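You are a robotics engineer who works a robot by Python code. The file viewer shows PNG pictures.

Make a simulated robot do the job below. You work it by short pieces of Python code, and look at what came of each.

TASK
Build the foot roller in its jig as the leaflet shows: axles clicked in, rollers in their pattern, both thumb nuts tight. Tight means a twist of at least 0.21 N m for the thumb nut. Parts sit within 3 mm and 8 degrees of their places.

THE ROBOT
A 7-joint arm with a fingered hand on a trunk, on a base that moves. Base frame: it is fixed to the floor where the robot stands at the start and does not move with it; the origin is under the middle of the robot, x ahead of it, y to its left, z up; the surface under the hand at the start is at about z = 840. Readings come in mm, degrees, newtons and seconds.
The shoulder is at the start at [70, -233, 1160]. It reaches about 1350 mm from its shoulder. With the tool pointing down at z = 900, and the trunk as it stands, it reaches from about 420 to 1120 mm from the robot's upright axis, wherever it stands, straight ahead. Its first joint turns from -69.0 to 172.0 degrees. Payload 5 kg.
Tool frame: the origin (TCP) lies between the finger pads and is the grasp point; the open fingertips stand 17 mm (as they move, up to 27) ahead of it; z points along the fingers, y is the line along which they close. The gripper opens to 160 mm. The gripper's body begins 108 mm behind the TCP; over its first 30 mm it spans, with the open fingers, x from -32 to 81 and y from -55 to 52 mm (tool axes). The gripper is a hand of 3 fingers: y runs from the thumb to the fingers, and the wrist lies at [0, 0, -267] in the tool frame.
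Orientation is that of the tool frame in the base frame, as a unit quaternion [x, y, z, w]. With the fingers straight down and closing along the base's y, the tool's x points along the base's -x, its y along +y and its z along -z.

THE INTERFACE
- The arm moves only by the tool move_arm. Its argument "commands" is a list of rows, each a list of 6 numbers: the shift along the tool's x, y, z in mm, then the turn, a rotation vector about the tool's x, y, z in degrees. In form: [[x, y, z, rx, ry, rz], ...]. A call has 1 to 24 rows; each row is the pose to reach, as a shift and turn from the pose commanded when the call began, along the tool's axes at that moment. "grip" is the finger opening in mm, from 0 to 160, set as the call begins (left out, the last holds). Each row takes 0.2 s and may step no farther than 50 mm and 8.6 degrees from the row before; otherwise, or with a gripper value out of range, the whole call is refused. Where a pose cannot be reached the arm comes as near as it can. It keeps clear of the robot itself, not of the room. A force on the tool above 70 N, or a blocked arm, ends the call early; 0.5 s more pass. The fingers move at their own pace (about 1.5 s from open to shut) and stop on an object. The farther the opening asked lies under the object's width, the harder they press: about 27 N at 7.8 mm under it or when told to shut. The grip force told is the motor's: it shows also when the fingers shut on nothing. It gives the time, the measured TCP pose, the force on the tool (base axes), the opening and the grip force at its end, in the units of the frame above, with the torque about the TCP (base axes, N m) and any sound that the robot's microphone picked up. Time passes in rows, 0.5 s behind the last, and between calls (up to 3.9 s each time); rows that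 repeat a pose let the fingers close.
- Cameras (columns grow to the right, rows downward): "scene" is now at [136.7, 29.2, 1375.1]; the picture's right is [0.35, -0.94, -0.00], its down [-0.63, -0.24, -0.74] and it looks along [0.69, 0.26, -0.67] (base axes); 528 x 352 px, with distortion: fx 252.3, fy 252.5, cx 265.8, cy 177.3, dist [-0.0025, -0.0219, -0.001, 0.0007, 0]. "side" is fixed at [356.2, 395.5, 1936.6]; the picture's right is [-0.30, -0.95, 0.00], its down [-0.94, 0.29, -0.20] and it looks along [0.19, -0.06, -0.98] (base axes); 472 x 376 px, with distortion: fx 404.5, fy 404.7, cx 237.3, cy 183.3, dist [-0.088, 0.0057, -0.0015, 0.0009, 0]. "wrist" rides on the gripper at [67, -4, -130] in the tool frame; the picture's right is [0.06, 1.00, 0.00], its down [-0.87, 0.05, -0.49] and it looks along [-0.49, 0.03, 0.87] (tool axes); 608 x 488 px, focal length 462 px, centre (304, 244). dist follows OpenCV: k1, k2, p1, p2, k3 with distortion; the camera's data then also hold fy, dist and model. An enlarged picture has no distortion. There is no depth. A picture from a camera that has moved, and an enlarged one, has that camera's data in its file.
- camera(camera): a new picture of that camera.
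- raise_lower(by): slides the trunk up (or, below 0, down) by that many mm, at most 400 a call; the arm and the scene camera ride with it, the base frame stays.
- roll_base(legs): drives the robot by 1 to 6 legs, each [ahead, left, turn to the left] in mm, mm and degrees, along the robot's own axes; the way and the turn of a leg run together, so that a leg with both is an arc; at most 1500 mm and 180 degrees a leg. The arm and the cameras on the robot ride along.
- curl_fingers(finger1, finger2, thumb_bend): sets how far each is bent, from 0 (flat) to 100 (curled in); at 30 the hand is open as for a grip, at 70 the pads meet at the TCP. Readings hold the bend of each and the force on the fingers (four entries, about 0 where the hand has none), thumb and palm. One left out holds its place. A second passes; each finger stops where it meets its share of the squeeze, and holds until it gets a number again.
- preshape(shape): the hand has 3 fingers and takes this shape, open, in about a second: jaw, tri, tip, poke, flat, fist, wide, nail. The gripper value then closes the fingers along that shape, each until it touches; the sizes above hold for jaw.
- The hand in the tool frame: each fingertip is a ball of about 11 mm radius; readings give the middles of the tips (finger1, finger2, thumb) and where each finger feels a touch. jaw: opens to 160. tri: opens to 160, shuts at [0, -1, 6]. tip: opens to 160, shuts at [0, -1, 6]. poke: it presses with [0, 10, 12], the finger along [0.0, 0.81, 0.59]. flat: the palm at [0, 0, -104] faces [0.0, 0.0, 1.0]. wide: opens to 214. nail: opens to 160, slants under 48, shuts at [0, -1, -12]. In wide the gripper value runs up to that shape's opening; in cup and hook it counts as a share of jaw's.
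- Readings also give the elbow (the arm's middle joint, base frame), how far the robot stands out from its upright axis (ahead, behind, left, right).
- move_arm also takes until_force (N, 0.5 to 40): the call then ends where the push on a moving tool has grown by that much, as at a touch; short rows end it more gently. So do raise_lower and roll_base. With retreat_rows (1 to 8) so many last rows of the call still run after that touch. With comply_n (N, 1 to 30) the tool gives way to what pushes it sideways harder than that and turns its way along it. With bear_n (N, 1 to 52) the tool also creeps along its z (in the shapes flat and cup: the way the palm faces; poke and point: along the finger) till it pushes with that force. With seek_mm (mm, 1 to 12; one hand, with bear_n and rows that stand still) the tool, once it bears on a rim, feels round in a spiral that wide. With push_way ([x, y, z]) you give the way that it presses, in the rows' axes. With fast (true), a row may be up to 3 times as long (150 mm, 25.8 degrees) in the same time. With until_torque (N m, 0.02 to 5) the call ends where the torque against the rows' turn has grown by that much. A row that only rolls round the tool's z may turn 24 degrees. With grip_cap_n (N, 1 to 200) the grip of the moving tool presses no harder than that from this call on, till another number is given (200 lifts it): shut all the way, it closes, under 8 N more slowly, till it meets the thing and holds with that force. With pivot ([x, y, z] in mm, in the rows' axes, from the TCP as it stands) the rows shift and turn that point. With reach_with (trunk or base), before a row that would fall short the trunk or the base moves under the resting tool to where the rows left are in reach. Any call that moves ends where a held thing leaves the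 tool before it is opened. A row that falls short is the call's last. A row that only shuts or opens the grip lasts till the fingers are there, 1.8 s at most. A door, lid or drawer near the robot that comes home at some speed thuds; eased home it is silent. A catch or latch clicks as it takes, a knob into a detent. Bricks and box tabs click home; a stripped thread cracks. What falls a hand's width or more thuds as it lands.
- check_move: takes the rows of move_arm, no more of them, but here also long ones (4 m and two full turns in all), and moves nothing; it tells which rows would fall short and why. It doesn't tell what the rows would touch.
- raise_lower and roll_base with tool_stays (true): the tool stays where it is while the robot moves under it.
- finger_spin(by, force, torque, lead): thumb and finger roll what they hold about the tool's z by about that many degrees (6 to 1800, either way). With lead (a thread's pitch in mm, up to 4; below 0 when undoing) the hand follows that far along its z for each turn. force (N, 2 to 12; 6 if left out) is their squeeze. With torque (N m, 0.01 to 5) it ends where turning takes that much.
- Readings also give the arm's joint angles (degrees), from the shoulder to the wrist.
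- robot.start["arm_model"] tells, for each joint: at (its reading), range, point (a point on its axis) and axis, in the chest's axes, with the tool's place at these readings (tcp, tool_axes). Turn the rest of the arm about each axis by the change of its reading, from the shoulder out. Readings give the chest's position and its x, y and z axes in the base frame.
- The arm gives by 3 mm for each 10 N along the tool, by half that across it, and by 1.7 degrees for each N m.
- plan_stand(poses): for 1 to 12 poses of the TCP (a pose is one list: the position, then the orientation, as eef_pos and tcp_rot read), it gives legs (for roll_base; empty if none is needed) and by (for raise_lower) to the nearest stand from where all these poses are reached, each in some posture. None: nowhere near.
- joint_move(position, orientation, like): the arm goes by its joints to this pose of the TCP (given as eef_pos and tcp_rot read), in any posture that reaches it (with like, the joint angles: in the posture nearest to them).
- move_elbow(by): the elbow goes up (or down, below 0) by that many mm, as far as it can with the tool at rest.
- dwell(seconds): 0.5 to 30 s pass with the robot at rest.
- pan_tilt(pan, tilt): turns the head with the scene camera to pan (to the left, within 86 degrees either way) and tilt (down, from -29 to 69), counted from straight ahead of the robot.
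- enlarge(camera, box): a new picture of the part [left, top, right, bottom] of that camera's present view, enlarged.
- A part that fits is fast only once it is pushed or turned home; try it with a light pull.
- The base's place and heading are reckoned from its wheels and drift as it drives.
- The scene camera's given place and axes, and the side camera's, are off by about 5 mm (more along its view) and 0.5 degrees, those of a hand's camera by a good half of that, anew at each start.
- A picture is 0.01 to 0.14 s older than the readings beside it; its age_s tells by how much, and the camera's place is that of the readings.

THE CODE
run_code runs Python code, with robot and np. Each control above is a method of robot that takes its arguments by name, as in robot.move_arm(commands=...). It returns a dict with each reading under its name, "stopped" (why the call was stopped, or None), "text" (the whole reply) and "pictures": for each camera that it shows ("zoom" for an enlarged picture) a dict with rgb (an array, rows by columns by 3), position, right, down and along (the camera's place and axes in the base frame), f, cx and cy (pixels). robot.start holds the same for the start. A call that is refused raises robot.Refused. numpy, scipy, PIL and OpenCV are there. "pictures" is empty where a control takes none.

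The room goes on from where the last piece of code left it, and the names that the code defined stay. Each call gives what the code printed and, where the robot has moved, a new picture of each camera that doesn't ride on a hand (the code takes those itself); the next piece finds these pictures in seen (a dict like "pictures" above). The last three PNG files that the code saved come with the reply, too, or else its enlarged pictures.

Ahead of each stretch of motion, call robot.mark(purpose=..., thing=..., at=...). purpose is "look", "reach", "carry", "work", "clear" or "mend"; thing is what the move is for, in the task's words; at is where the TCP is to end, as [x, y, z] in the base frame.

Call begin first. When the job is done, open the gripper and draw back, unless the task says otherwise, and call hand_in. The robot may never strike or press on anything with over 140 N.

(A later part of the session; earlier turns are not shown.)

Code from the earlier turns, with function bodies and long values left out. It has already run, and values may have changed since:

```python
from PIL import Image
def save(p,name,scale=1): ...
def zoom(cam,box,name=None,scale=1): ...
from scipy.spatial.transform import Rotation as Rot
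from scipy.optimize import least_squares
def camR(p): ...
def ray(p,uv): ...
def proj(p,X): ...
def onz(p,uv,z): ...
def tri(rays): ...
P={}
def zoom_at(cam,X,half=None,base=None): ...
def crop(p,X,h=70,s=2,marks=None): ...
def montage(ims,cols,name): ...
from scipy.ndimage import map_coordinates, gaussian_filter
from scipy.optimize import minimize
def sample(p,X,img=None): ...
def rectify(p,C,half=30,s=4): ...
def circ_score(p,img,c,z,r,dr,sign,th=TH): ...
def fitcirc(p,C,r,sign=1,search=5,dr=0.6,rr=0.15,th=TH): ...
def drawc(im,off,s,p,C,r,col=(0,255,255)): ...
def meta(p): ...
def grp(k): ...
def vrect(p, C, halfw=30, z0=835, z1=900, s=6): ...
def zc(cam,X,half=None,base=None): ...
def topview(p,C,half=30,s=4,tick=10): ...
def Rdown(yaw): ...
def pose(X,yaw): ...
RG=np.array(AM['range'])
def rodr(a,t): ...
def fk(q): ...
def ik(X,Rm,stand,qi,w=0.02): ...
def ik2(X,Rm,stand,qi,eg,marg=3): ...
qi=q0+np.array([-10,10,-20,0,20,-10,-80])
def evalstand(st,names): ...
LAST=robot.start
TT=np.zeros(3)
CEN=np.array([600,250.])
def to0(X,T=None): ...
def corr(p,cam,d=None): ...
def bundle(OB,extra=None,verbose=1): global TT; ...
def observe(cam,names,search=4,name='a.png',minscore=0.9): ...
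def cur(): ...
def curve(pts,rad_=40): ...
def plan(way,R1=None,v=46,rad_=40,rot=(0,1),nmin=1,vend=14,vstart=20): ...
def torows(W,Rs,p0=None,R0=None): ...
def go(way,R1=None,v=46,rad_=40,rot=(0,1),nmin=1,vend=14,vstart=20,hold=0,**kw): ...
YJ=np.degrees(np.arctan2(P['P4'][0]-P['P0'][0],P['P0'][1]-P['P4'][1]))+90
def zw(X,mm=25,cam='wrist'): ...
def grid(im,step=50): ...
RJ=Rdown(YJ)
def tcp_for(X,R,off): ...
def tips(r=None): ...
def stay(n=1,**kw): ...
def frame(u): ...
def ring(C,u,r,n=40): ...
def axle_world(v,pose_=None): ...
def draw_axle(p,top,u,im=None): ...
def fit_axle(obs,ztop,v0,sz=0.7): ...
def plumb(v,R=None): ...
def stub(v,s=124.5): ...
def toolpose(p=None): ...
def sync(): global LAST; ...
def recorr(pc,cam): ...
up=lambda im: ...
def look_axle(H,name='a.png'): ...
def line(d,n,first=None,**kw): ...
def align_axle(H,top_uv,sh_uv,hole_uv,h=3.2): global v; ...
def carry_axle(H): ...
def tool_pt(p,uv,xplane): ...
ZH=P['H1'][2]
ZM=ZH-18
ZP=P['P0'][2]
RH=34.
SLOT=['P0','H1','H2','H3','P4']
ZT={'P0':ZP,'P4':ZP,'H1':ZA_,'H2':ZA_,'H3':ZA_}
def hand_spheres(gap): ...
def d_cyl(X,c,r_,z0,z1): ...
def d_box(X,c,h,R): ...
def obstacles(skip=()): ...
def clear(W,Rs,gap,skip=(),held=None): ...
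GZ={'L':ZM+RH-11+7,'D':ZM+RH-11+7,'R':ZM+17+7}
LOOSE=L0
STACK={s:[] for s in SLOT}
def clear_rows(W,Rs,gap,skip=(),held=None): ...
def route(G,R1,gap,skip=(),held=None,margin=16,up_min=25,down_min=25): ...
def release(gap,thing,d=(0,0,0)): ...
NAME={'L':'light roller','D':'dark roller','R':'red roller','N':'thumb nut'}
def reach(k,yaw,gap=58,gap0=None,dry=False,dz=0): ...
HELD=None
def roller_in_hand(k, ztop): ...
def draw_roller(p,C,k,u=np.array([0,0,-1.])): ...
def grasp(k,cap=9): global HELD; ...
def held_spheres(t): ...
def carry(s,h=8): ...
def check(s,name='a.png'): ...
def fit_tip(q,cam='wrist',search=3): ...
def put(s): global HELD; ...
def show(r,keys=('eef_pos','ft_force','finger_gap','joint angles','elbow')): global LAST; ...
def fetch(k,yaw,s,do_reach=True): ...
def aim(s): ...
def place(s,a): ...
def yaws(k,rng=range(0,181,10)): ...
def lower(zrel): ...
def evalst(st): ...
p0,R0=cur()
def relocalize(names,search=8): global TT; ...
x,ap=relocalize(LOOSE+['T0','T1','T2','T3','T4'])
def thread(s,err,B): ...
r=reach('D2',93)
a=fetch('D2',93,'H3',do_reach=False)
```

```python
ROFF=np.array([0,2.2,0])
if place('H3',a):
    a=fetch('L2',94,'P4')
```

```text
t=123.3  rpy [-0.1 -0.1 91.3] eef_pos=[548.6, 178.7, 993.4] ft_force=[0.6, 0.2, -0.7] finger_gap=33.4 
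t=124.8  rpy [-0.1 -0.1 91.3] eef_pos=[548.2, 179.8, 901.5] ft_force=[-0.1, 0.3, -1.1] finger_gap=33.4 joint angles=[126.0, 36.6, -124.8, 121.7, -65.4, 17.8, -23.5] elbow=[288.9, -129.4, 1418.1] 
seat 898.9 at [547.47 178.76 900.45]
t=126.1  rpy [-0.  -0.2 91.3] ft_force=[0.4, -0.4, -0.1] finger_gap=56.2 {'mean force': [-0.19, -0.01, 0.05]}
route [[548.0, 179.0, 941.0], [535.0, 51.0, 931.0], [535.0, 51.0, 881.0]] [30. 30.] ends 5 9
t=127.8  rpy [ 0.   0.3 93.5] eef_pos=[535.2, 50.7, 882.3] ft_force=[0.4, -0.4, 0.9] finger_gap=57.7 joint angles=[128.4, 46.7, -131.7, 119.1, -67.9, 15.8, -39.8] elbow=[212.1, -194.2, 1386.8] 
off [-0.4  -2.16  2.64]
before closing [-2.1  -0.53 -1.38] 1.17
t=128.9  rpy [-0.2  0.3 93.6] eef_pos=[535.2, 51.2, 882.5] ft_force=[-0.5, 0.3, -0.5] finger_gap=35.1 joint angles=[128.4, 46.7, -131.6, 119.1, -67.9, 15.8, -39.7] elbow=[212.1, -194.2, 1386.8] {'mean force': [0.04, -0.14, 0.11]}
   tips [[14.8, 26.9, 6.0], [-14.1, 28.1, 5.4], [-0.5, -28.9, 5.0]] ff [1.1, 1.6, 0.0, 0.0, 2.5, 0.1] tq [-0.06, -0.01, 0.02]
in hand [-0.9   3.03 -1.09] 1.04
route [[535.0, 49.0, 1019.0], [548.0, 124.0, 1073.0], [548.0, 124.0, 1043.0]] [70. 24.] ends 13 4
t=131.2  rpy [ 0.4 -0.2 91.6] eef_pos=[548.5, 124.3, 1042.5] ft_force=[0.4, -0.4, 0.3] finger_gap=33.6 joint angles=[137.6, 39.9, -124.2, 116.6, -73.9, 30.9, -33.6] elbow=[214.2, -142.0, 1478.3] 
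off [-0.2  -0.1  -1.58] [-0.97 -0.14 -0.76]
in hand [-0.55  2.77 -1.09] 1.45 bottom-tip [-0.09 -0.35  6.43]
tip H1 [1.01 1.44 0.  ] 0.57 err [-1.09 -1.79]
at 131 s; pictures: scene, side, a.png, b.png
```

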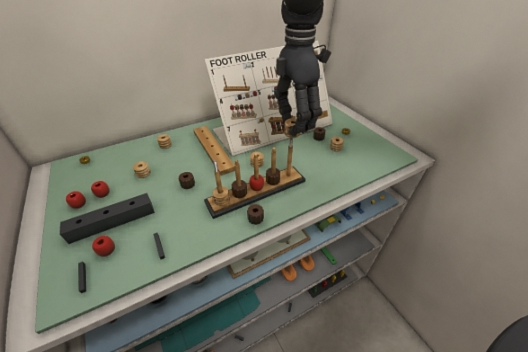

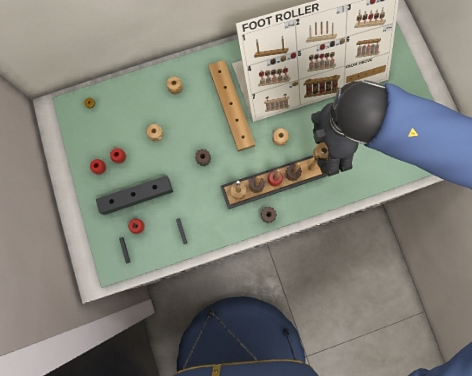

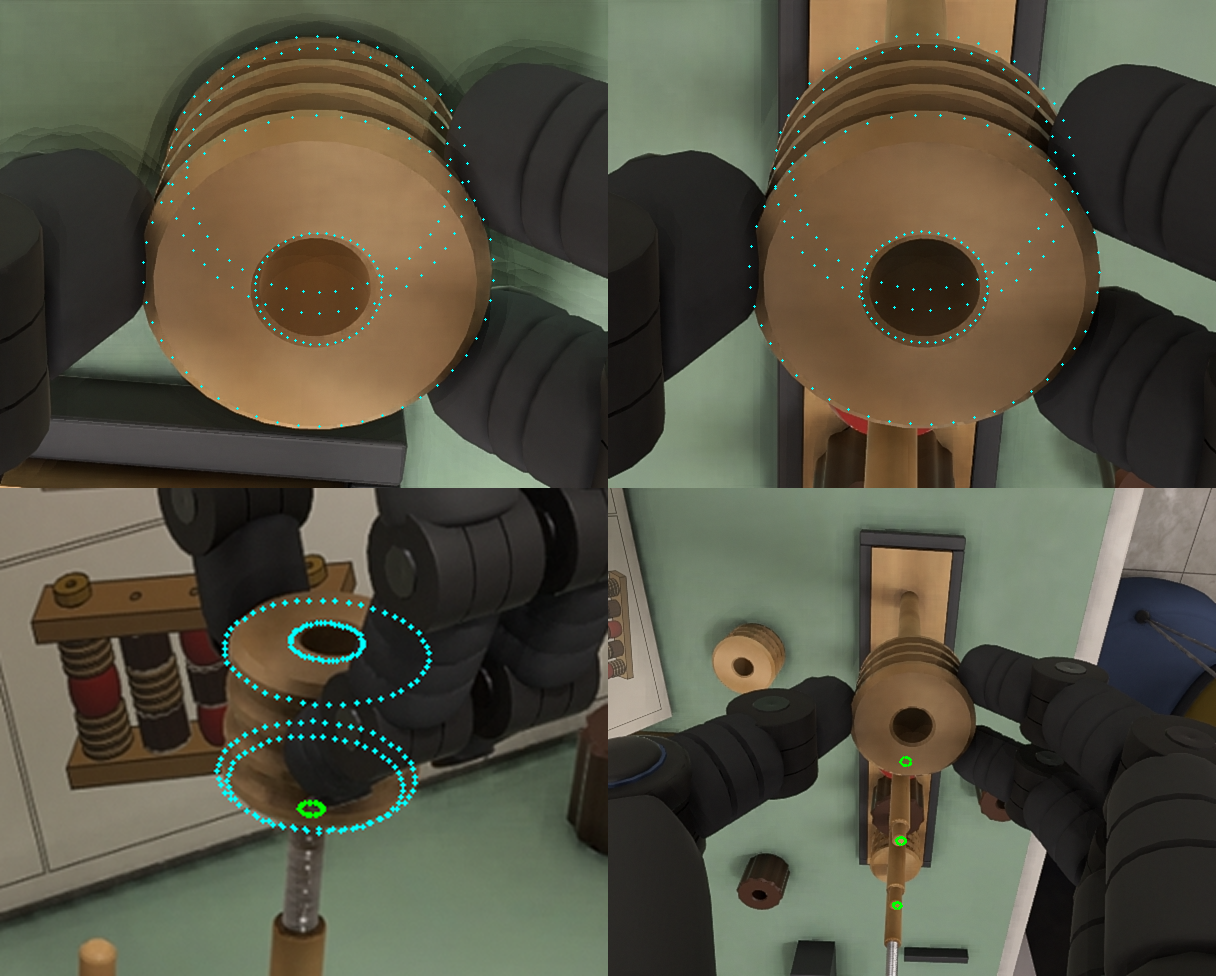

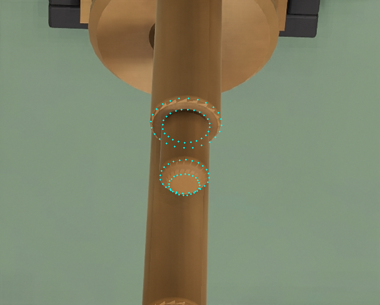

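```python
def grasp(k,cap=9):
    global HELD
    z1=cur()[0][2]; e1=LAST.get('eef_raw',cur()[0])[2]
    r=stay(1,grip=30,grip_cap_n=cap); e2=r['eef_pos'][2]; sync(); tips()
    ztop=np.mean([z1,e1,e2,cur()[0][2]])-(ZM+RH); t,p,C,s=roller_in_hand(k,ztop); print('in hand',t,round(s,2))
    HELD=dict(k=k,top=t,im0=draw_roller(p,C,k)); LOOSE.remove(k); return r
def sync():
    global LAST
    p,R=toolpose(); LAST=dict(LAST); raw=np.array(LAST.get('eef_raw',LAST['eef_pos'])); LAST['eef_raw']=raw; d=p-raw; LAST['eef_pos']=p.tolist(); LAST['tcp_rot']=R.as_quat().tolist(); return d
def aim(s):
    B=check(s); i=SLOT.index(s); q=SLOT[i+1] if i<4 else 'H1'
    d,s_,im=fit_tip(q); Image.fromarray(im).resize((380,305)).save('b.png')
    if i==4: d[1]=0.5*(cur()[0]-LAST['eef_raw'])[1]+0.3*d[1]
    err=(B-np.r_[P[s][:2],0]-d)[:2]
    print('tip',q,d,round(s_,2),'err',err)
    if s_<0.3 or np.linalg.norm(d)>3.5 or np.linalg.norm(HELD['now']-HELD['top'])>1.5 or np.linalg.norm(err)>6: print('LOOK'); return None
    return err,B
def route(G,R1,gap,skip=(),held=None,margin=16,up_min=25,down_min=25,zs=0,ze=0):
    p0,R0=cur(); rv=(R0.inv()*R1).as_rotvec()
    c0,c1=clear_rows([p0,G],[R0,R1],gap,skip,held); cands=[]
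    for z1 in np.arange(max(p0[2]+up_min,zs),1141,15):
        for z2 in np.arange(max(G[2]+down_min,ze),1141,15):
            for rd in(70,35):
                way=[np.r_[p0[:2],z1],np.r_[G[:2],z2],G]; rads=[min(rd,z1-p0[2]-up_min*.4),min(rd,z2-G[2]-down_min*.4)]
                C,s=curve([p0]+way,rads); cands.append((s[-1]+(15 if rd==35 else 0),way,rads,C,s))
    cands.sort(key=lambda c:c[0])
    for _,way,rads,C,s in cands:
        L=s[-1]; f=np.linspace(0,1,int(L/12)+2); W=np.c_[[np.interp(f*L,s,C[:,j]) for j in range(3)]].T
        h0=np.linalg.norm(W[:,:2]-p0[:2],axis=1); h1=np.linalg.norm(W[:,:2]-G[:2],axis=1)
        a=max(0,f[np.argmax(h0>2)]-.03); b=min(1,f[len(f)-1-np.argmax(h1[::-1]>2)]+.03)
        Rs=[R0*Rot.from_rotvec(rv*x) for x in np.clip((f-a)/(b-a),0,1)]
        thr=np.minimum.reduce([np.full(len(W),float(margin)),min(c0,6)-1.5+.8*h0,min(c1,6)-1.5+.8*h1])
        if np.all(clear_rows(W[::3],Rs[::3],gap,skip,held)>=thr[::3]) and np.all(clear_rows(W,Rs,gap,skip,held)>=thr):
            print('route',[np.round(w).tolist() for w in way],np.round(rads),'ends',round(c0),round(c1)); return dict(way=way,R1=R1,rad_=rads,rot=(a,b))
    raise RuntimeError('no route %s %s'%(c0,c1))
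def reach(k,yaw,gap=58,dry=False,dz=0):
    R=Rdown(yaw); G=tcp_for([P[k][0],P[k][1],GZ[k[0]]+dz],R,ROFF)
    rt=route(G,R,gap,down_min=55,zs=1030)
    if dry: return rt
    robot.mark(purpose='reach',thing=NAME[k[0]],at=G.tolist())
    r=go(**rt,vend=9,grip=gap); sync(); print('off',cur()[0]-G); return r
if place('P4',(np.array([-1.1,-.8]),a[1])):
    a=fetch('L3',50,'H3')
```

```text
t=133.5  rpy [ 0.4 -0.2 91.6] eef_pos=[548.5, 127.2, 995.3] ft_force=[0.2, 0.4, -0.2] finger_gap=32.4 
t=135.2  rpy [ 0.   0.  91.5] eef_pos=[548.7, 125.6, 905.5] ft_force=[0.6, 0.8, -0.2] finger_gap=32.5 joint angles=[127.3, 40.7, -126.8, 120.0, -67.3, 18.3, -29.9] elbow=[254.5, -156.4, 1411.1] 
seat 901.7 at [548.4  125.12 905.58]
t=136.3  rpy [ 0.   0.  91.5] ft_force=[0.2, 1.0, 1.0] finger_gap=54.5 {'mean force': [0.0, 0.08, -0.02]}
route [[549.0, 125.0, 1045.0], [606.0, -103.0, 936.0], [606.0, -103.0, 881.0]] [70. 33.] ends 7 9
t=139.2  rpy [ 0.1 -0.  50.2] eef_pos=[605.6, -104.0, 880.8] ft_force=[0.6, 1.6, 0.0] finger_gap=56.5 joint angles=[125.7, 49.6, -134.4, 99.5, -70.8, 19.0, -18.1] elbow=[201.8, -212.6, 1360.1] 
off [ 0.07 -1.25  0.52]
before closing [-3.22  2.04 -3.48] 1.22
t=140.3  rpy [ 0.1 -0.  50.2] eef_pos=[605.7, -103.9, 880.9] ft_force=[-0.4, 0.7, -0.1] finger_gap=34.7 joint angles=[125.7, 49.7, -134.4, 99.5, -70.8, 19.0, -18.1] elbow=[201.8, -212.6, 1360.1] {'mean force': [-0.06, 0.01, 0.12]}
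   tips [[14.5, 26.9, 6.8], [-15.2, 27.1, 6.0], [0.1, -27.1, 4.4]] ff [0.7, 2.0, 0.1, 0.0, 2.6, 0.0] tq [-0.01, 0.0, -0.02]
in hand [-0.71  2.33 -3.68] 1.14
route [[606.0, -104.0, 956.0], [546.0, 177.0, 1083.0], [546.0, 177.0, 1023.0]] [57. 54.] ends 28 4
t=143.2  rpy [ 0.2  0.1 91.1] eef_pos=[547.9, 179.3, 1022.0] ft_force=[-0.5, 0.4, 0.4] finger_gap=31.4 joint angles=[134.8, 36.5, -121.0, 119.0, -71.5, 29.3, -25.9] elbow=[242.7, -117.6, 1475.3] 
off [ 2.07  1.66 -0.51] [-0.21 -1.11  0.11]
in hand [-0.42  2.22 -3.68] 1.48 bottom-tip [2.07 1.33 7.5 ]
tip P4 [1.13 0.03 0.  ] 0.86 err [0.94 1.3 ]
at 143 s; pictures: scene, side, a.png, b.png
```

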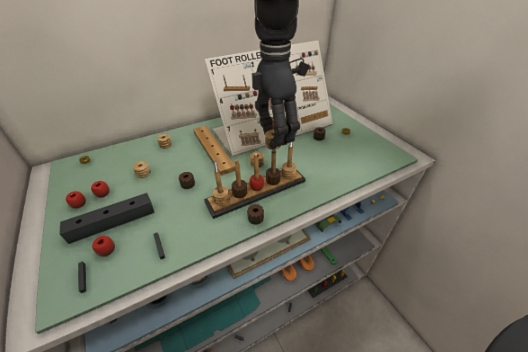

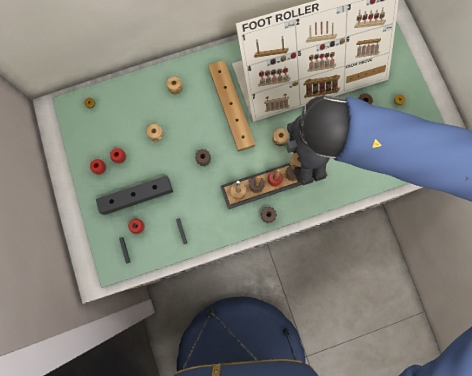

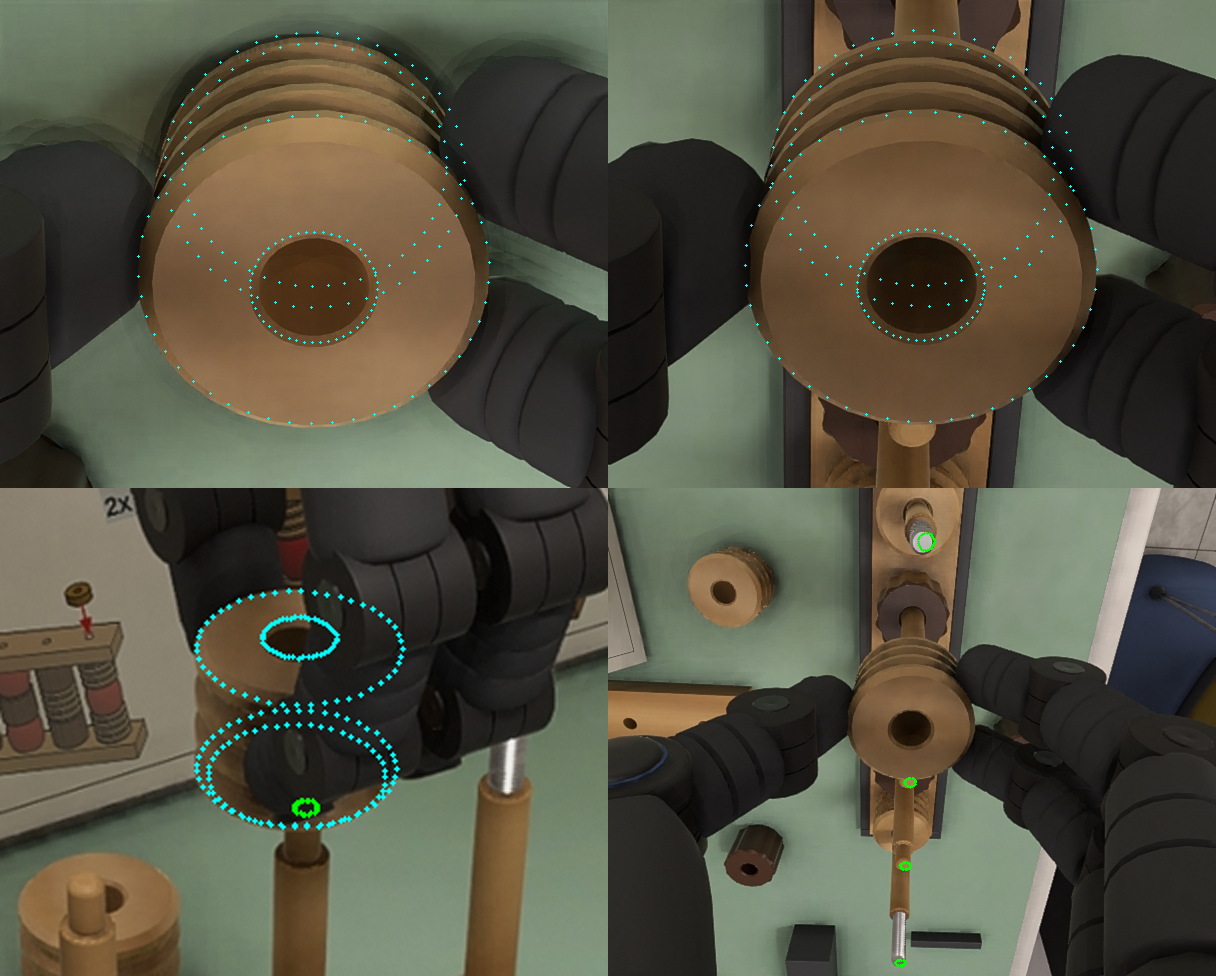

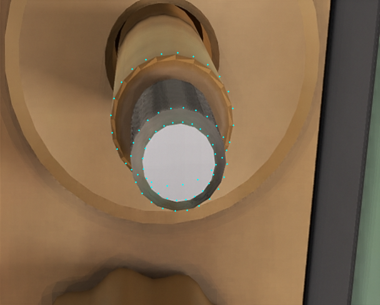

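```python
def best_yaw(k,need=15):
    c=[]
    for yw in range(10,171,5):
        R=Rdown(yw); G=tcp_for([P[k][0],P[k][1],GZ[k[0]]],R,ROFF); W=[G+[0,0,z] for z in range(0,130,10)]
        c.append((yw,clear(W,[R]*len(W),58,skip=(k,))[0]))
    ok=[x for x in c if x[1][0]>=need]
    b=min(ok,key=lambda x:abs(x[0]-YJ)) if ok else max(c,key=lambda x:x[1][0]); print('yaw',k,b); return YJ if b[0]==90 else b[0]
if place('H3',a):
    for q in SLOT: P[q]=P[q]+[.9,0,0]
    a=fetch('D1',best_yaw('D1'),'H2')
```

```text
t=144.9  rpy [ 0.2  0.1 91. ] eef_pos=[547.3, 176.6, 992.7] ft_force=[0.0, 0.2, 0.0] finger_gap=31.8 
t=146.2  rpy [ 0.2  0.1 91. ] eef_pos=[548.8, 176.8, 936.7] ft_force=[-0.4, 1.0, -0.6] finger_gap=31.8 joint angles=[128.6, 36.7, -123.7, 121.1, -67.3, 21.2, -23.8] elbow=[274.6, -124.4, 1434.9] 
seat 933.1 at [547.18 175.99 935.06]
t=147.3  rpy [ 0.2  0.2 91. ] ft_force=[-0.2, 1.8, 0.0] finger_gap=55.1 {'mean force': [-0.28, 0.74, 0.19]}
yaw D1 (35, (16.6, 'H2st'))
route [[547.0, 176.0, 1030.0], [458.0, 273.0, 1011.0], [458.0, 273.0, 881.0]] [70 70] ends 8 9
t=150.4  rpy [-0.2  0.2 35. ] eef_pos=[456.6, 273.8, 880.6] ft_force=[0.6, 0.4, 0.6] finger_gap=56.2 joint angles=[122.5, 32.1, -117.1, 134.2, -65.4, 13.5, 51.1] elbow=[326.3, -98.1, 1406.7] 
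off [-0.23  1.29  0.29]
before closing [-0.77  0.74 -3.71] 1.34
t=151.5  rpy [-0.2  0.2 35. ] eef_pos=[456.9, 273.8, 880.3] ft_force=[-1.1, 0.0, -0.6] finger_gap=32.9 joint angles=[122.5, 32.1, -117.1, 134.2, -65.4, 13.4, 51.1] elbow=[326.3, -98.1, 1406.7] {'mean force': [0.29, 0.03, 0.08]}
   tips [[15.0, 28.4, 6.4], [-15.4, 25.6, 6.3], [-0.1, -27.1, 5.7]] ff [2.7, 2.6, 0.0, 0.0, 5.0, 0.0] tq [0.01, 0.0, -0.01]
in hand [ 1.5   2.9  -4.09] 1.21
route [[458.0, 274.0, 1016.0], [546.0, 231.0, 1037.0], [546.0, 231.0, 1022.0]] [70.  9.] ends 20 4
t=155.0  rpy [-0.2 -0.1 91.6] eef_pos=[544.5, 229.5, 1023.4] ft_force=[-0.1, 0.3, -0.7] finger_gap=31.7 joint angles=[133.8, 33.1, -118.1, 120.4, -69.9, 29.4, -20.3] elbow=[265.3, -93.8, 1483.6] 
off [-1.51 -2.5   1.51] [-0.42 -1.25  0.32]
in hand [ 1.56  2.86 -4.1 ] 1.29 bottom-tip [-1.35 -2.59  9.51]
tip H3 [ 0.73 -0.58  0.  ] 0.59 err [-2.08 -2.01]
at 155 s; pictures: scene, side, a.png, b.png
```

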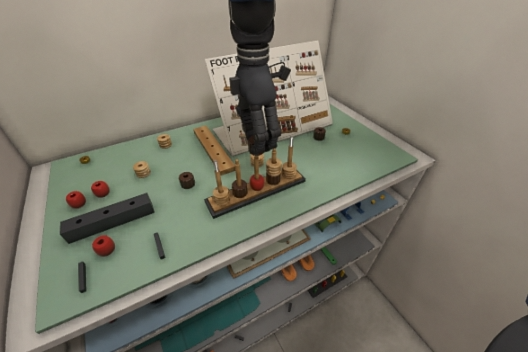

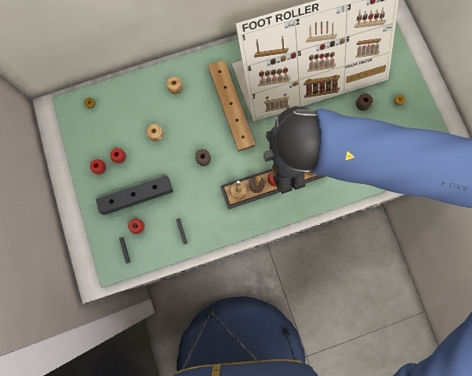

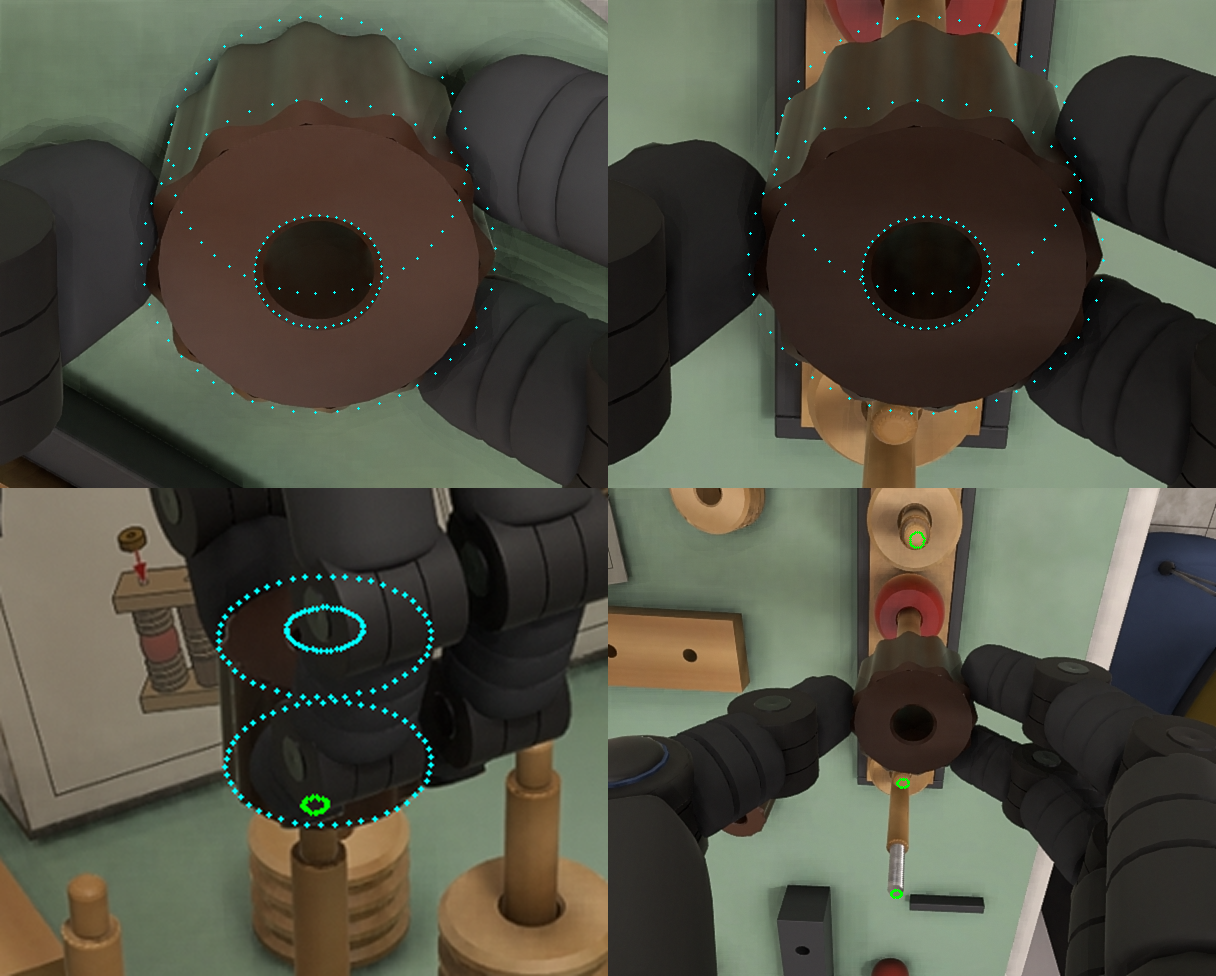

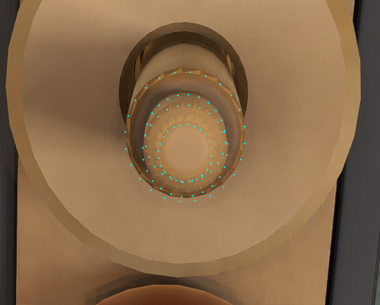

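```python
def place(s,a,g=.87):
    if a is None: return False
    if thread(s,a[0]*g,a[1]): put(s); return True
    print('NOT DOWN'); return False
if place('H2',a):
    a=fetch('L4',best_yaw('L4',18),'H1')
```

```text
t=157.0  rpy [-0.3 -0.2 91.5] eef_pos=[547.3, 232.7, 993.6] ft_force=[-0.2, 0.3, -0.1] finger_gap=32.2 
t=158.3  rpy [-0.3 -0.2 91.5] eef_pos=[545.2, 232.2, 935.1] ft_force=[0.3, 0.1, -0.6] finger_gap=32.0 joint angles=[127.5, 32.5, -120.9, 122.4, -65.8, 21.0, -17.9] elbow=[301.8, -96.9, 1441.4] 
seat 932.7 at [545.54 232.03 936.46]
t=159.5  rpy [-0.3 -0.2 91.5] ft_force=[-0.1, -0.1, 0.2] finger_gap=55.7 {'mean force': [0.24, -0.07, -0.05]}
yaw L4 (125, (18.8, 'leaf'))
route [[545.0, 232.0, 1030.0], [655.0, 176.0, 1011.0], [655.0, 176.0, 881.0]] [70 70] ends 8 9
t=161.9  rpy [  0.4  -0.3 125. ] eef_pos=[655.5, 174.3, 878.7] ft_force=[0.5, -0.7, -0.1] finger_gap=57.8 joint angles=[120.9, 30.0, -125.6, 106.1, -64.9, 20.4, -65.1] elbow=[345.9, -85.7, 1395.1] 
off [-0.69 -2.27 -1.67]
before closing [-1.81 -0.85 -5.68] 1.33
t=163.2  rpy [  0.4  -0.2 125. ] eef_pos=[655.7, 174.8, 878.7] ft_force=[-0.4, -0.3, 1.1] finger_gap=34.8 joint angles=[120.8, 30.0, -125.6, 106.1, -64.9, 20.3, -65.0] elbow=[348.9, -85.2, 1398.6] {'mean force': [-0.15, -0.22, -0.03]}
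   tips [[15.4, 27.0, 5.6], [-14.9, 27.0, 7.0], [0.3, -27.6, 3.9]] ff [0.9, 2.0, 0.1, 0.0, 2.9, 0.0] tq [0.01, 0.04, 0.0]
in hand [-0.4   1.99 -5.89] 1.2
route [[654.0, 175.0, 999.0], [543.0, 281.0, 1035.0], [543.0, 281.0, 1020.0]] [70.  9.] ends 22 4
t=165.5  rpy [-0.3  0.  91.3] eef_pos=[542.9, 282.4, 1019.5] ft_force=[-0.6, -0.5, -0.6] finger_gap=31.3 joint angles=[132.5, 28.8, -115.3, 120.8, -68.5, 29.3, -14.4] elbow=[297.1, -60.9, 1487.5] 
off [ 0.16  2.27 -1.4 ] [ 0.59  0.73 -0.49]
in hand [-0.1   2.12 -5.89] 1.47 bottom-tip [0.12 1.9  6.59]
tip H2 [1.11 0.01 0.  ] 0.65 err [-0.99  1.88]
at 165 s; pictures: scene, side, a.png, b.png
```

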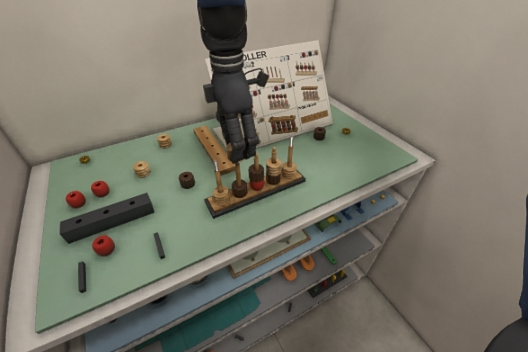

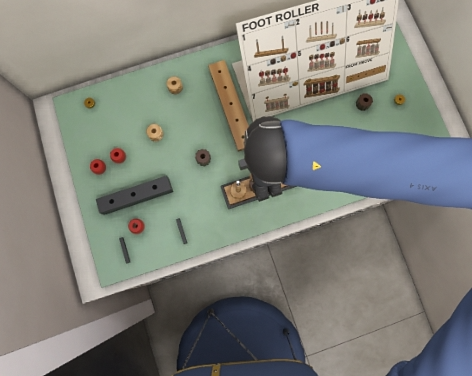

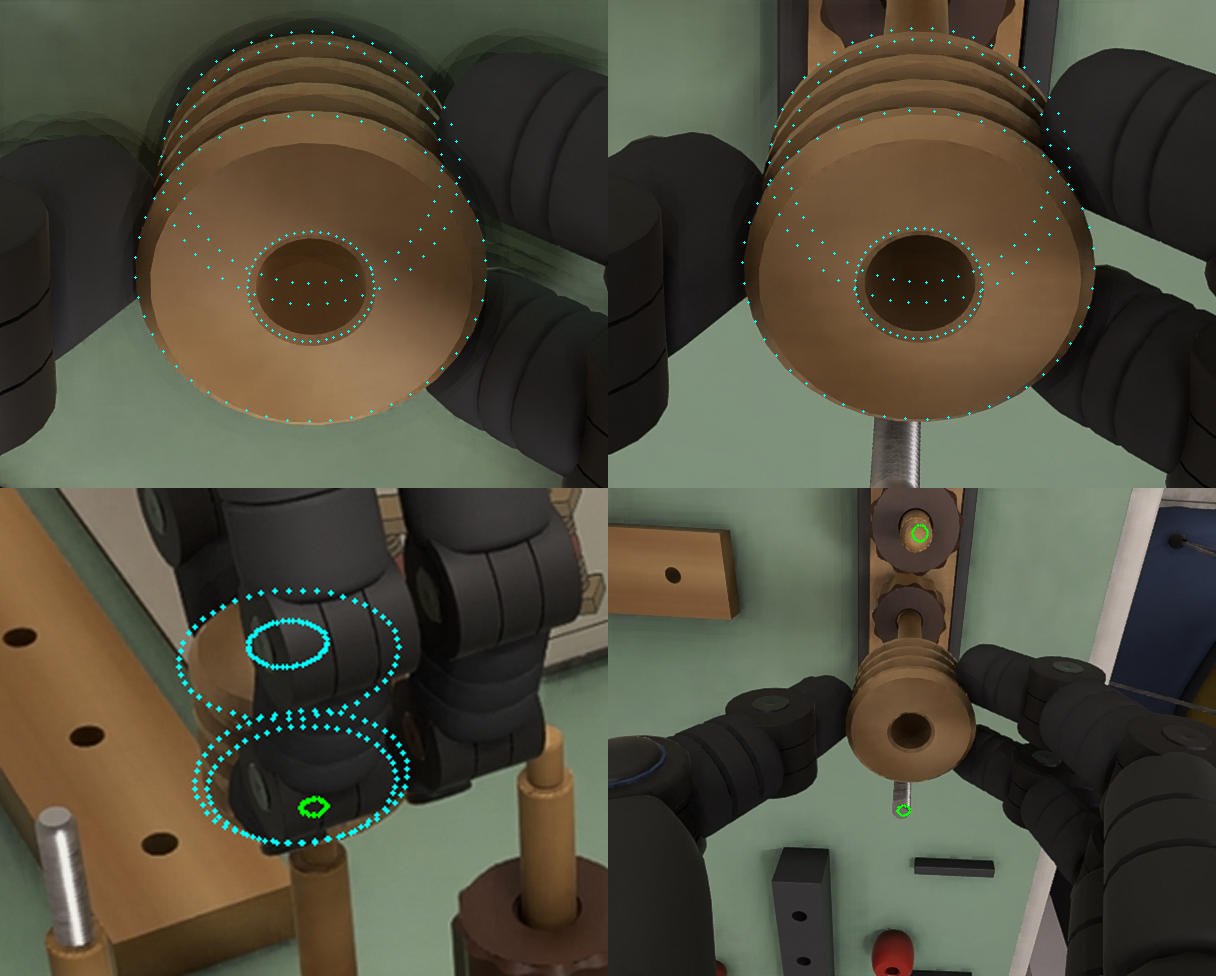

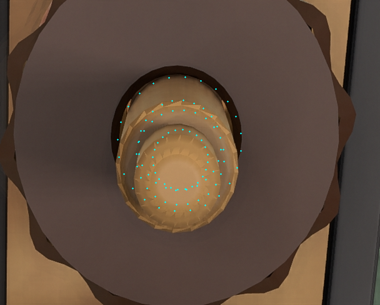

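```python
TH2=np.linspace(0,2*np.pi,72,endpoint=False)
def fit_tip(q,cam='wrist',search=3.6):
    X=np.r_[P[q][:2],ZT[q]]; p=corr(zw(X-[0,0,5],16,cam),cam)
    rgb=gaussian_filter(p['rgb'].astype(float),(1.2,1.2,0)); img=np.log(rgb+12)
    Cs=[(0,2.5),(1.6,4),(12.6,6),(12,5.3)] if q[0]=='H' else [(0,3),(1,4),(30.6,6)]
    e=np.c_[np.cos(TH2),np.sin(TH2),0*TH2]
    def sc_(c):
        t=0
        for s,r_ in Cs:
            C=np.array([c[0],c[1],X[2]-s]); a=sample(p,C+e*(r_+.25),img); b=sample(p,C+e*(r_-.25),img); ins=sample(p,C+e*(r_-.5),rgb)
            w_=((ins[:,0]>1.45*ins[:,2])&(ins[:,0]>60)&(ins[:,1]>.55*ins[:,0])) if (q[0]=='H' or r_==6) else 1
            t+=np.mean(np.sqrt(np.minimum(np.linalg.norm(a-b,axis=1),.3))*w_)
        return t/len(Cs)
    g=np.arange(-search,search+.01,.3); best=max((sc_((X[0]+a,X[1]+b)),a,b) for a in g for b in g)
    x0=X[:2]+best[1:]; o_=minimize(lambda c:-sc_(c),x0,method='Nelder-Mead',options=dict(initial_simplex=np.vstack([x0,x0+np.eye(2)*.2]),xatol=.02))
    C=np.r_[o_.x,X[2]]; im=p['rgb'].astype(np.uint8).copy()
    for s,r_ in Cs: drawc(im,(0,0),1,p,C-[0,0,s],r_)
    return C-X,-o_.fun,im
d,s_,im=fit_tip('H2'); print(d,s_); d2,s2,im2=fit_tip('P0'); print(d2,s2); montage([im,im2],2,'a.png')
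```

```text
[1.26 1.56 0.  ] 0.42909156948503874
[0.83 1.45 0.  ] 0.38043406885945324
at 165 s; pictures: a.png
```

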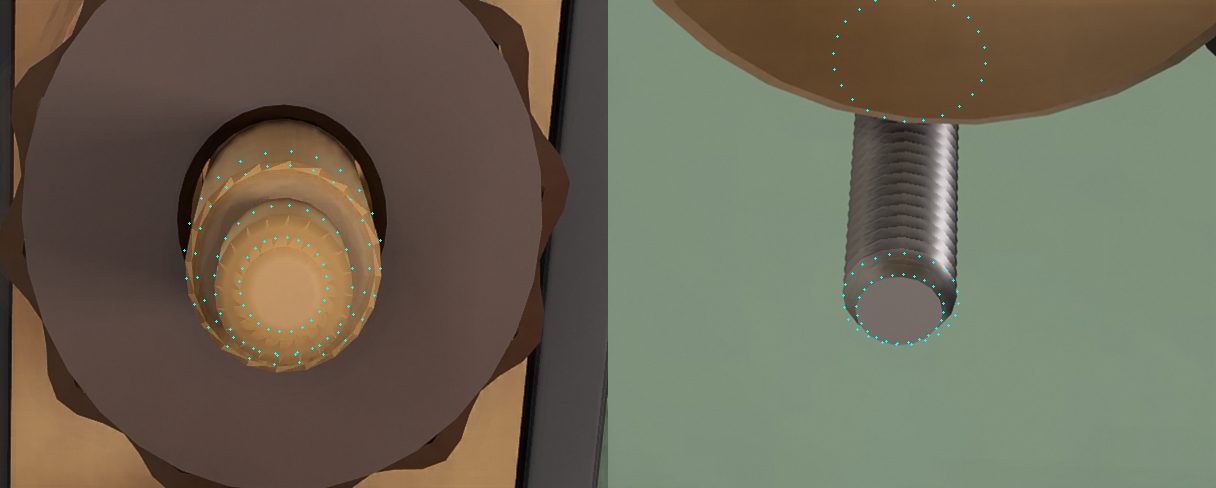

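```python
if place('H1',(np.array([-1.0,0.1]),a[1])):
    a=fetch('R2',best_yaw('R2',14),'P0')
```

```text
t=167.1  rpy [-0.4  0.1 91.3] eef_pos=[543.5, 282.6, 992.5] ft_force=[-0.5, -0.4, -0.4] finger_gap=31.4 
t=168.5  rpy [-0.3  0.  91.3] eef_pos=[544.7, 282.7, 934.0] ft_force=[0.0, -1.0, -0.5] finger_gap=31.4 joint angles=[125.8, 28.3, -117.6, 122.6, -65.6, 20.8, -12.6] elbow=[333.7, -64.7, 1444.0] 
seat 930.9 at [543.53 282.66 933.68]
t=169.9  rpy [-0.3  0.  91.3] ft_force=[-0.4, 0.0, -0.1] finger_gap=53.6 {'mean force': [-0.13, -0.23, -0.06]}
yaw R2 (150, (14.4, 'rack'))
route [[544.0, 283.0, 1030.0], [532.0, 621.0, 930.0], [532.0, 621.0, 875.0]] [70. 33.] ends 8 9
t=173.6  rpy [ -0.2  -0.1 149.9] eef_pos=[535.4, 621.6, 876.3] ft_force=[-0.6, 0.8, -1.3] finger_gap=56.0 joint angles=[121.8, -5.7, -111.9, 109.6, -55.9, 21.4, -46.4] elbow=[456.8, 243.2, 1440.1] 
off [ 3.03 -0.8   0.27]
before closing [-2.48  2.92 -9.74] 0.53
NOT CENTRED
at 174 s; pictures: scene, side, a.png
```

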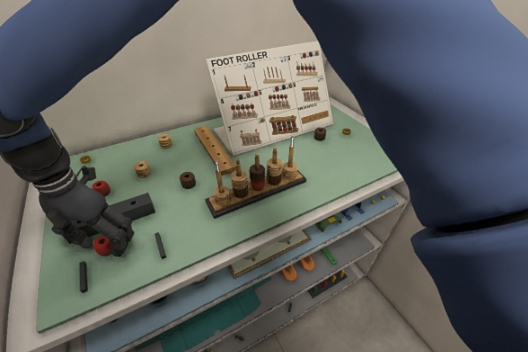

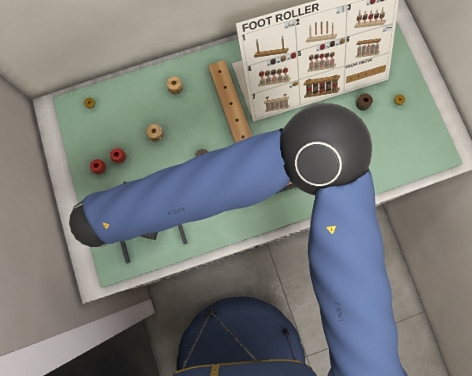

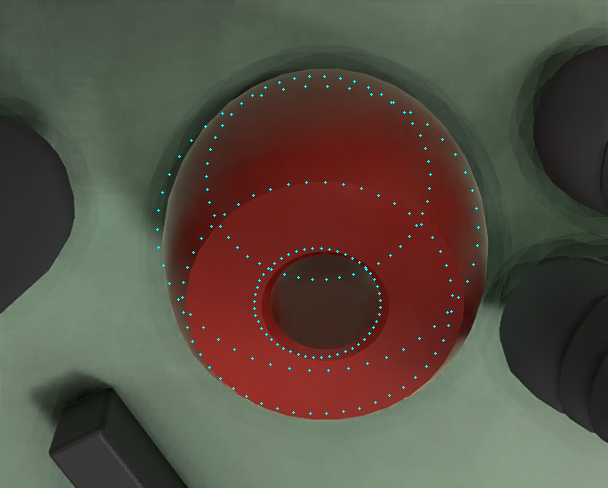

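```python
def roller_in_hand(k,ztop):
    p0,R0=cur(); X=p0+R0.apply([0,2,ztop]); p=corr(zw(X+[0,0,-10],38),'wrist')
    img=np.log(gaussian_filter(p['rgb'].astype(float),(1,1,0))+12); e=np.c_[np.cos(TH2),np.sin(TH2),0*TH2]
    Cs=[(0.9,6.5),(0,7.5),(0,{'R':16.3,'L':18.7,'D':18.7}[k[0]])]
    def sc_(c):
        return np.mean([np.mean(np.sqrt(np.minimum(np.linalg.norm(sample(p,np.r_[c,X[2]-s]+e*(r_+.35),img)-sample(p,np.r_[c,X[2]-s]+e*(r_-.35),img),axis=1),.6))) for s,r_ in Cs])
    g=np.arange(-5,5.01,.5); best=max((sc_(X[:2]+[a,b]),a,b) for a in g for b in g); x0=X[:2]+best[1:]
    o_=minimize(lambda c:-sc_(c),x0,method='Nelder-Mead',options=dict(initial_simplex=np.vstack([x0,x0+np.eye(2)*.25]),xatol=.02))
    C=np.r_[o_.x,X[2]]; return R0.inv().apply(C-p0),p,C,-o_.fun*2.7
def grasp(k,cap=9,shift=None):
    global HELD
    z1=cur()[0][2]; e1=LAST.get('eef_raw',cur()[0])[2]
    r=stay(1,grip=30,grip_cap_n=cap) if shift is None else show(robot.move_arm(commands=[[shift[0],shift[1],0,0,0,0]]*5,grip=30,grip_cap_n=cap))
    e2=r['eef_pos'][2]; sync(); tips()
    ztop=np.mean([z1,e1,e2,cur()[0][2]])-(ZM+RH); t,p,C,s=roller_in_hand(k,ztop); print('in hand',t,round(s,2))
    HELD=dict(k=k,top=t,im0=draw_roller(p,C,k)); LOOSE.remove(k); return r
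def fetch(k,yaw,s,do_reach=True):
    if do_reach:
        r=reach(k,yaw)
        if r['stopped']: return None
    t,p,C,sc_=roller_in_hand(k,cur()[0][2]-(ZM+RH)); print('before closing',t,round(sc_,2))
    if sc_<0.9 or abs(t[0])>4.8 or abs(t[1]-2)>4.8:
        Image.fromarray(draw_roller(p,C,k)).save('a.png'); print('NOT CENTRED'); return None
    r=grasp(k,shift=(t[0],t[1]-2.2) if abs(t[0])>2.5 else None)
    if not(r.get('touch') and all(r['touch'])): print('GRIP?',r.get('touch')); return None
    r=carry(s)
    if r['stopped']: return None
    return aim(s)
a=fetch('R2',150,'P0',do_reach=False)
```

```text
before closing [-2.8   3.87 -9.74] 1.79
t=174.7  rpy [ -0.2  -0.1 149.9] eef_pos=[532.9, 620.9, 876.3] ft_force=[-0.7, -0.6, -0.3] finger_gap=31.2 joint angles=[121.8, -5.7, -111.8, 109.9, -55.9, 21.3, -46.1] elbow=[458.1, 244.5, 1437.6] {'mean force': [-0.04, 0.23, -0.25]}
   tips [[14.9, 26.2, 5.9], [-14.2, 27.2, 7.3], [0.2, -27.5, 5.4]] ff [1.5, 2.6, 0.0, 0.0, 4.1, 0.0] tq [0.0, 0.0, -0.01]
in hand [-1.5   2.72 -9.14] 1.77
route [[532.0, 620.0, 920.0], [543.0, 332.0, 1065.0], [543.0, 332.0, 1035.0]] [27. 24.] ends 18 4
t=178.1  rpy [ 0.1 -0.1 91.1] eef_pos=[541.7, 333.7, 1037.3] ft_force=[0.4, -0.2, 0.3] finger_gap=31.2 joint angles=[132.0, 24.8, -111.6, 119.4, -68.9, 31.5, -10.3] elbow=[316.0, -25.8, 1496.5] 
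off [-1.37  1.08  1.76] [-0.06 -0.8  -0.27]
in hand [-1.05  2.56 -9.13] 1.77 bottom-tip [-1.26  0.68  9.76]
tip H1 [0.53 1.19 0.  ] 0.43 err [-1.79 -0.5 ]
at 178 s; pictures: scene, side, a.png, b.png
```

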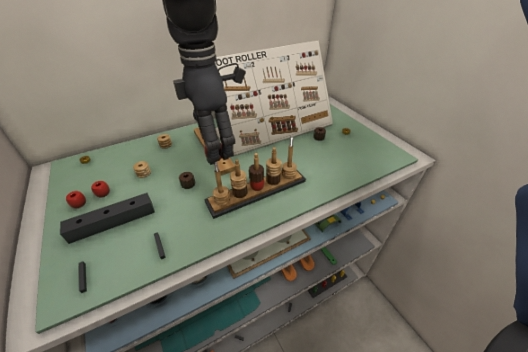

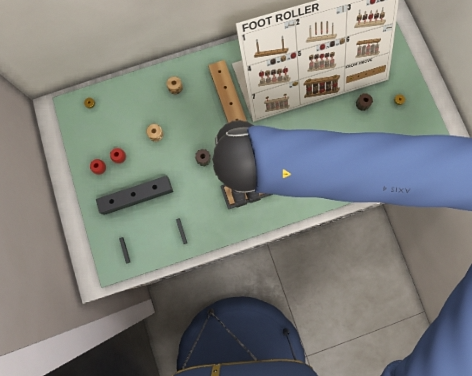

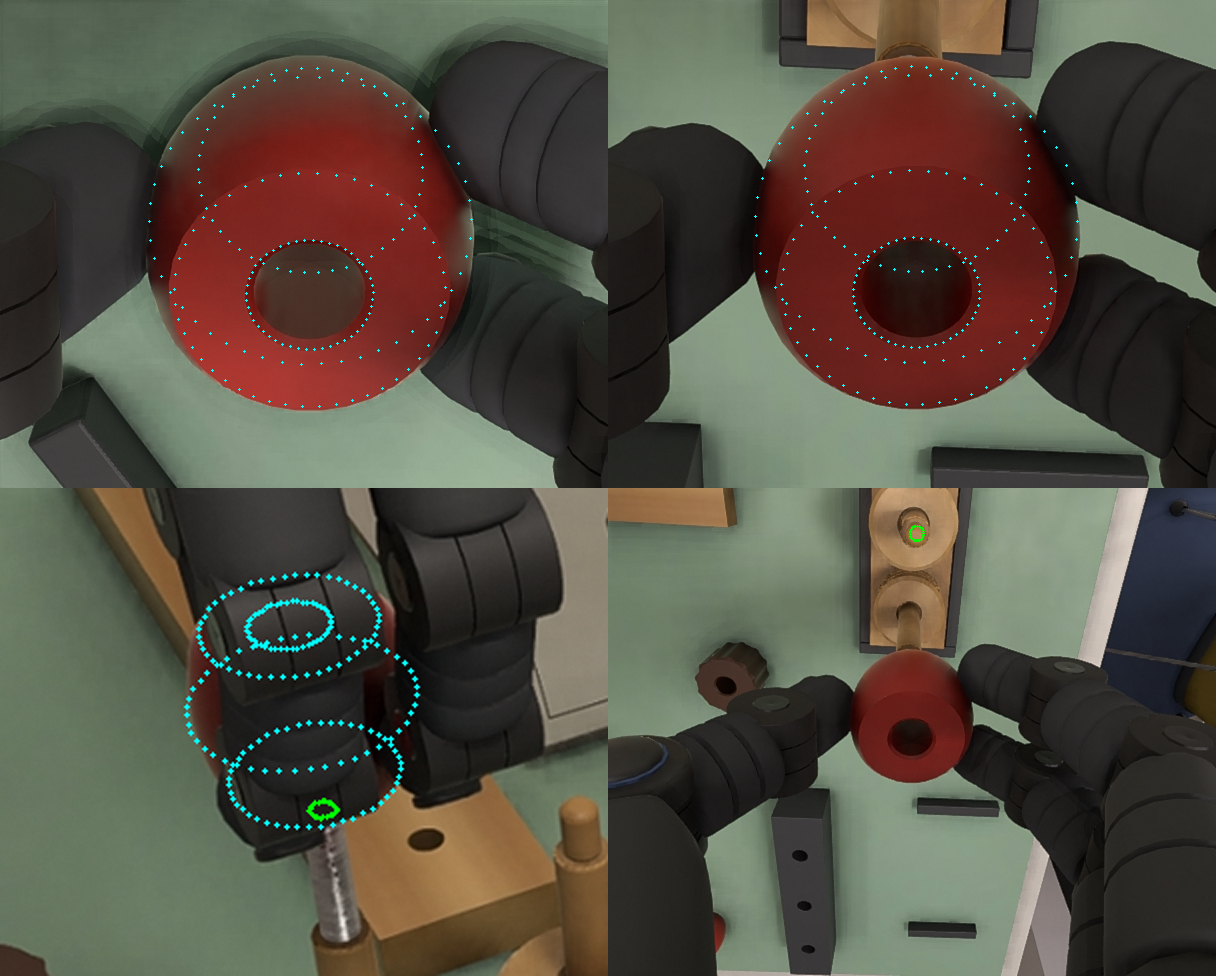

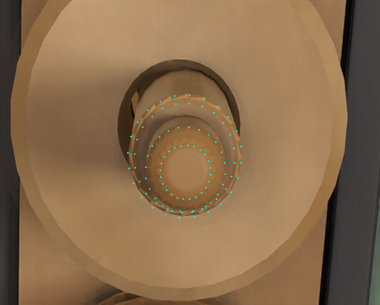

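```python
def reachable(G,R):
    p0,R0=cur(); rows=torows([np.r_[p0[:2],1040],np.r_[G[:2],1000],G],[R0,R,R]); t=robot.check_move(commands=rows)['text']; print(t.split('\n')[0]); return t.startswith('every row')
if place('P0',a):
    yw=best_yaw('R3',18)
    if reachable(np.r_[P['R3'][:2],875],Rdown(yw)): a=fetch('R3',yw,'P4')
```

```text
t=180.6  rpy [ 0.1 -0.1 91.1] eef_pos=[545.1, 334.3, 987.4] ft_force=[0.1, 0.7, 0.7] finger_gap=31.3 
t=182.4 STOP stopped in row 4: the held thing left the tool; the commanded pose is now the measured one rpy [ 0.1 -0.1 91.1] eef_pos=[545.7, 334.1, 928.9] ft_force=[-0.2, 0.3, -0.4] finger_gap=29.0 joint angles=[124.3, 23.6, -115.4, 121.6, -64.8, 21.1, -7.9] elbow=[364.8, -29.2, 1443.5] {'stopped in row 4': 'the held thing left the tool; the commanded pose is now the measured one'}
seat 927.7 at [545.26 334.15 929.18]
NOT DOWN
at 182 s; pictures: scene, side
```

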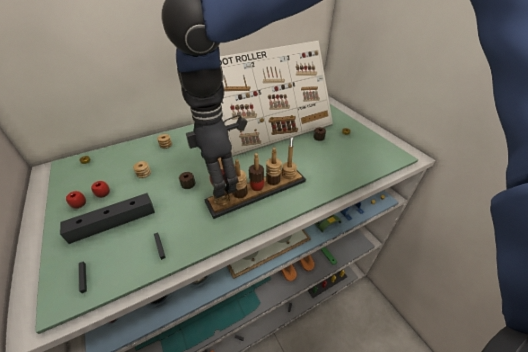

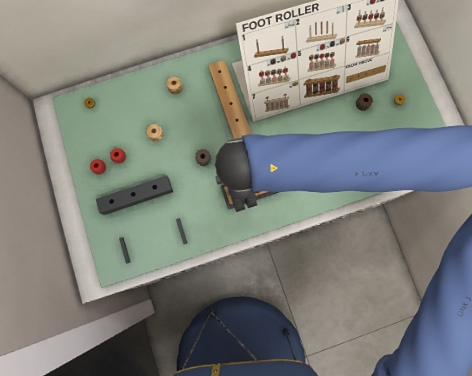

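```python
tips(); print(LAST.get('touch'),LAST['grasp_force'])
save(robot.camera(camera='wrist')['pictures']['wrist'],'c.png',1.5); save(zoom('scene',[180,140,280,225]),'a.png',2)
```

```text
tips [[15.0, 24.5, 6.8], [-14.2, 25.3, 7.0], [-0.1, -27.0, 4.7]] ff [0.0, 0.2, 0.1, 0.0, 0.0, 0.0] tq [0.0, 0.02, -0.01]
None 0.1
at 182 s; pictures: c.png, a.png
```

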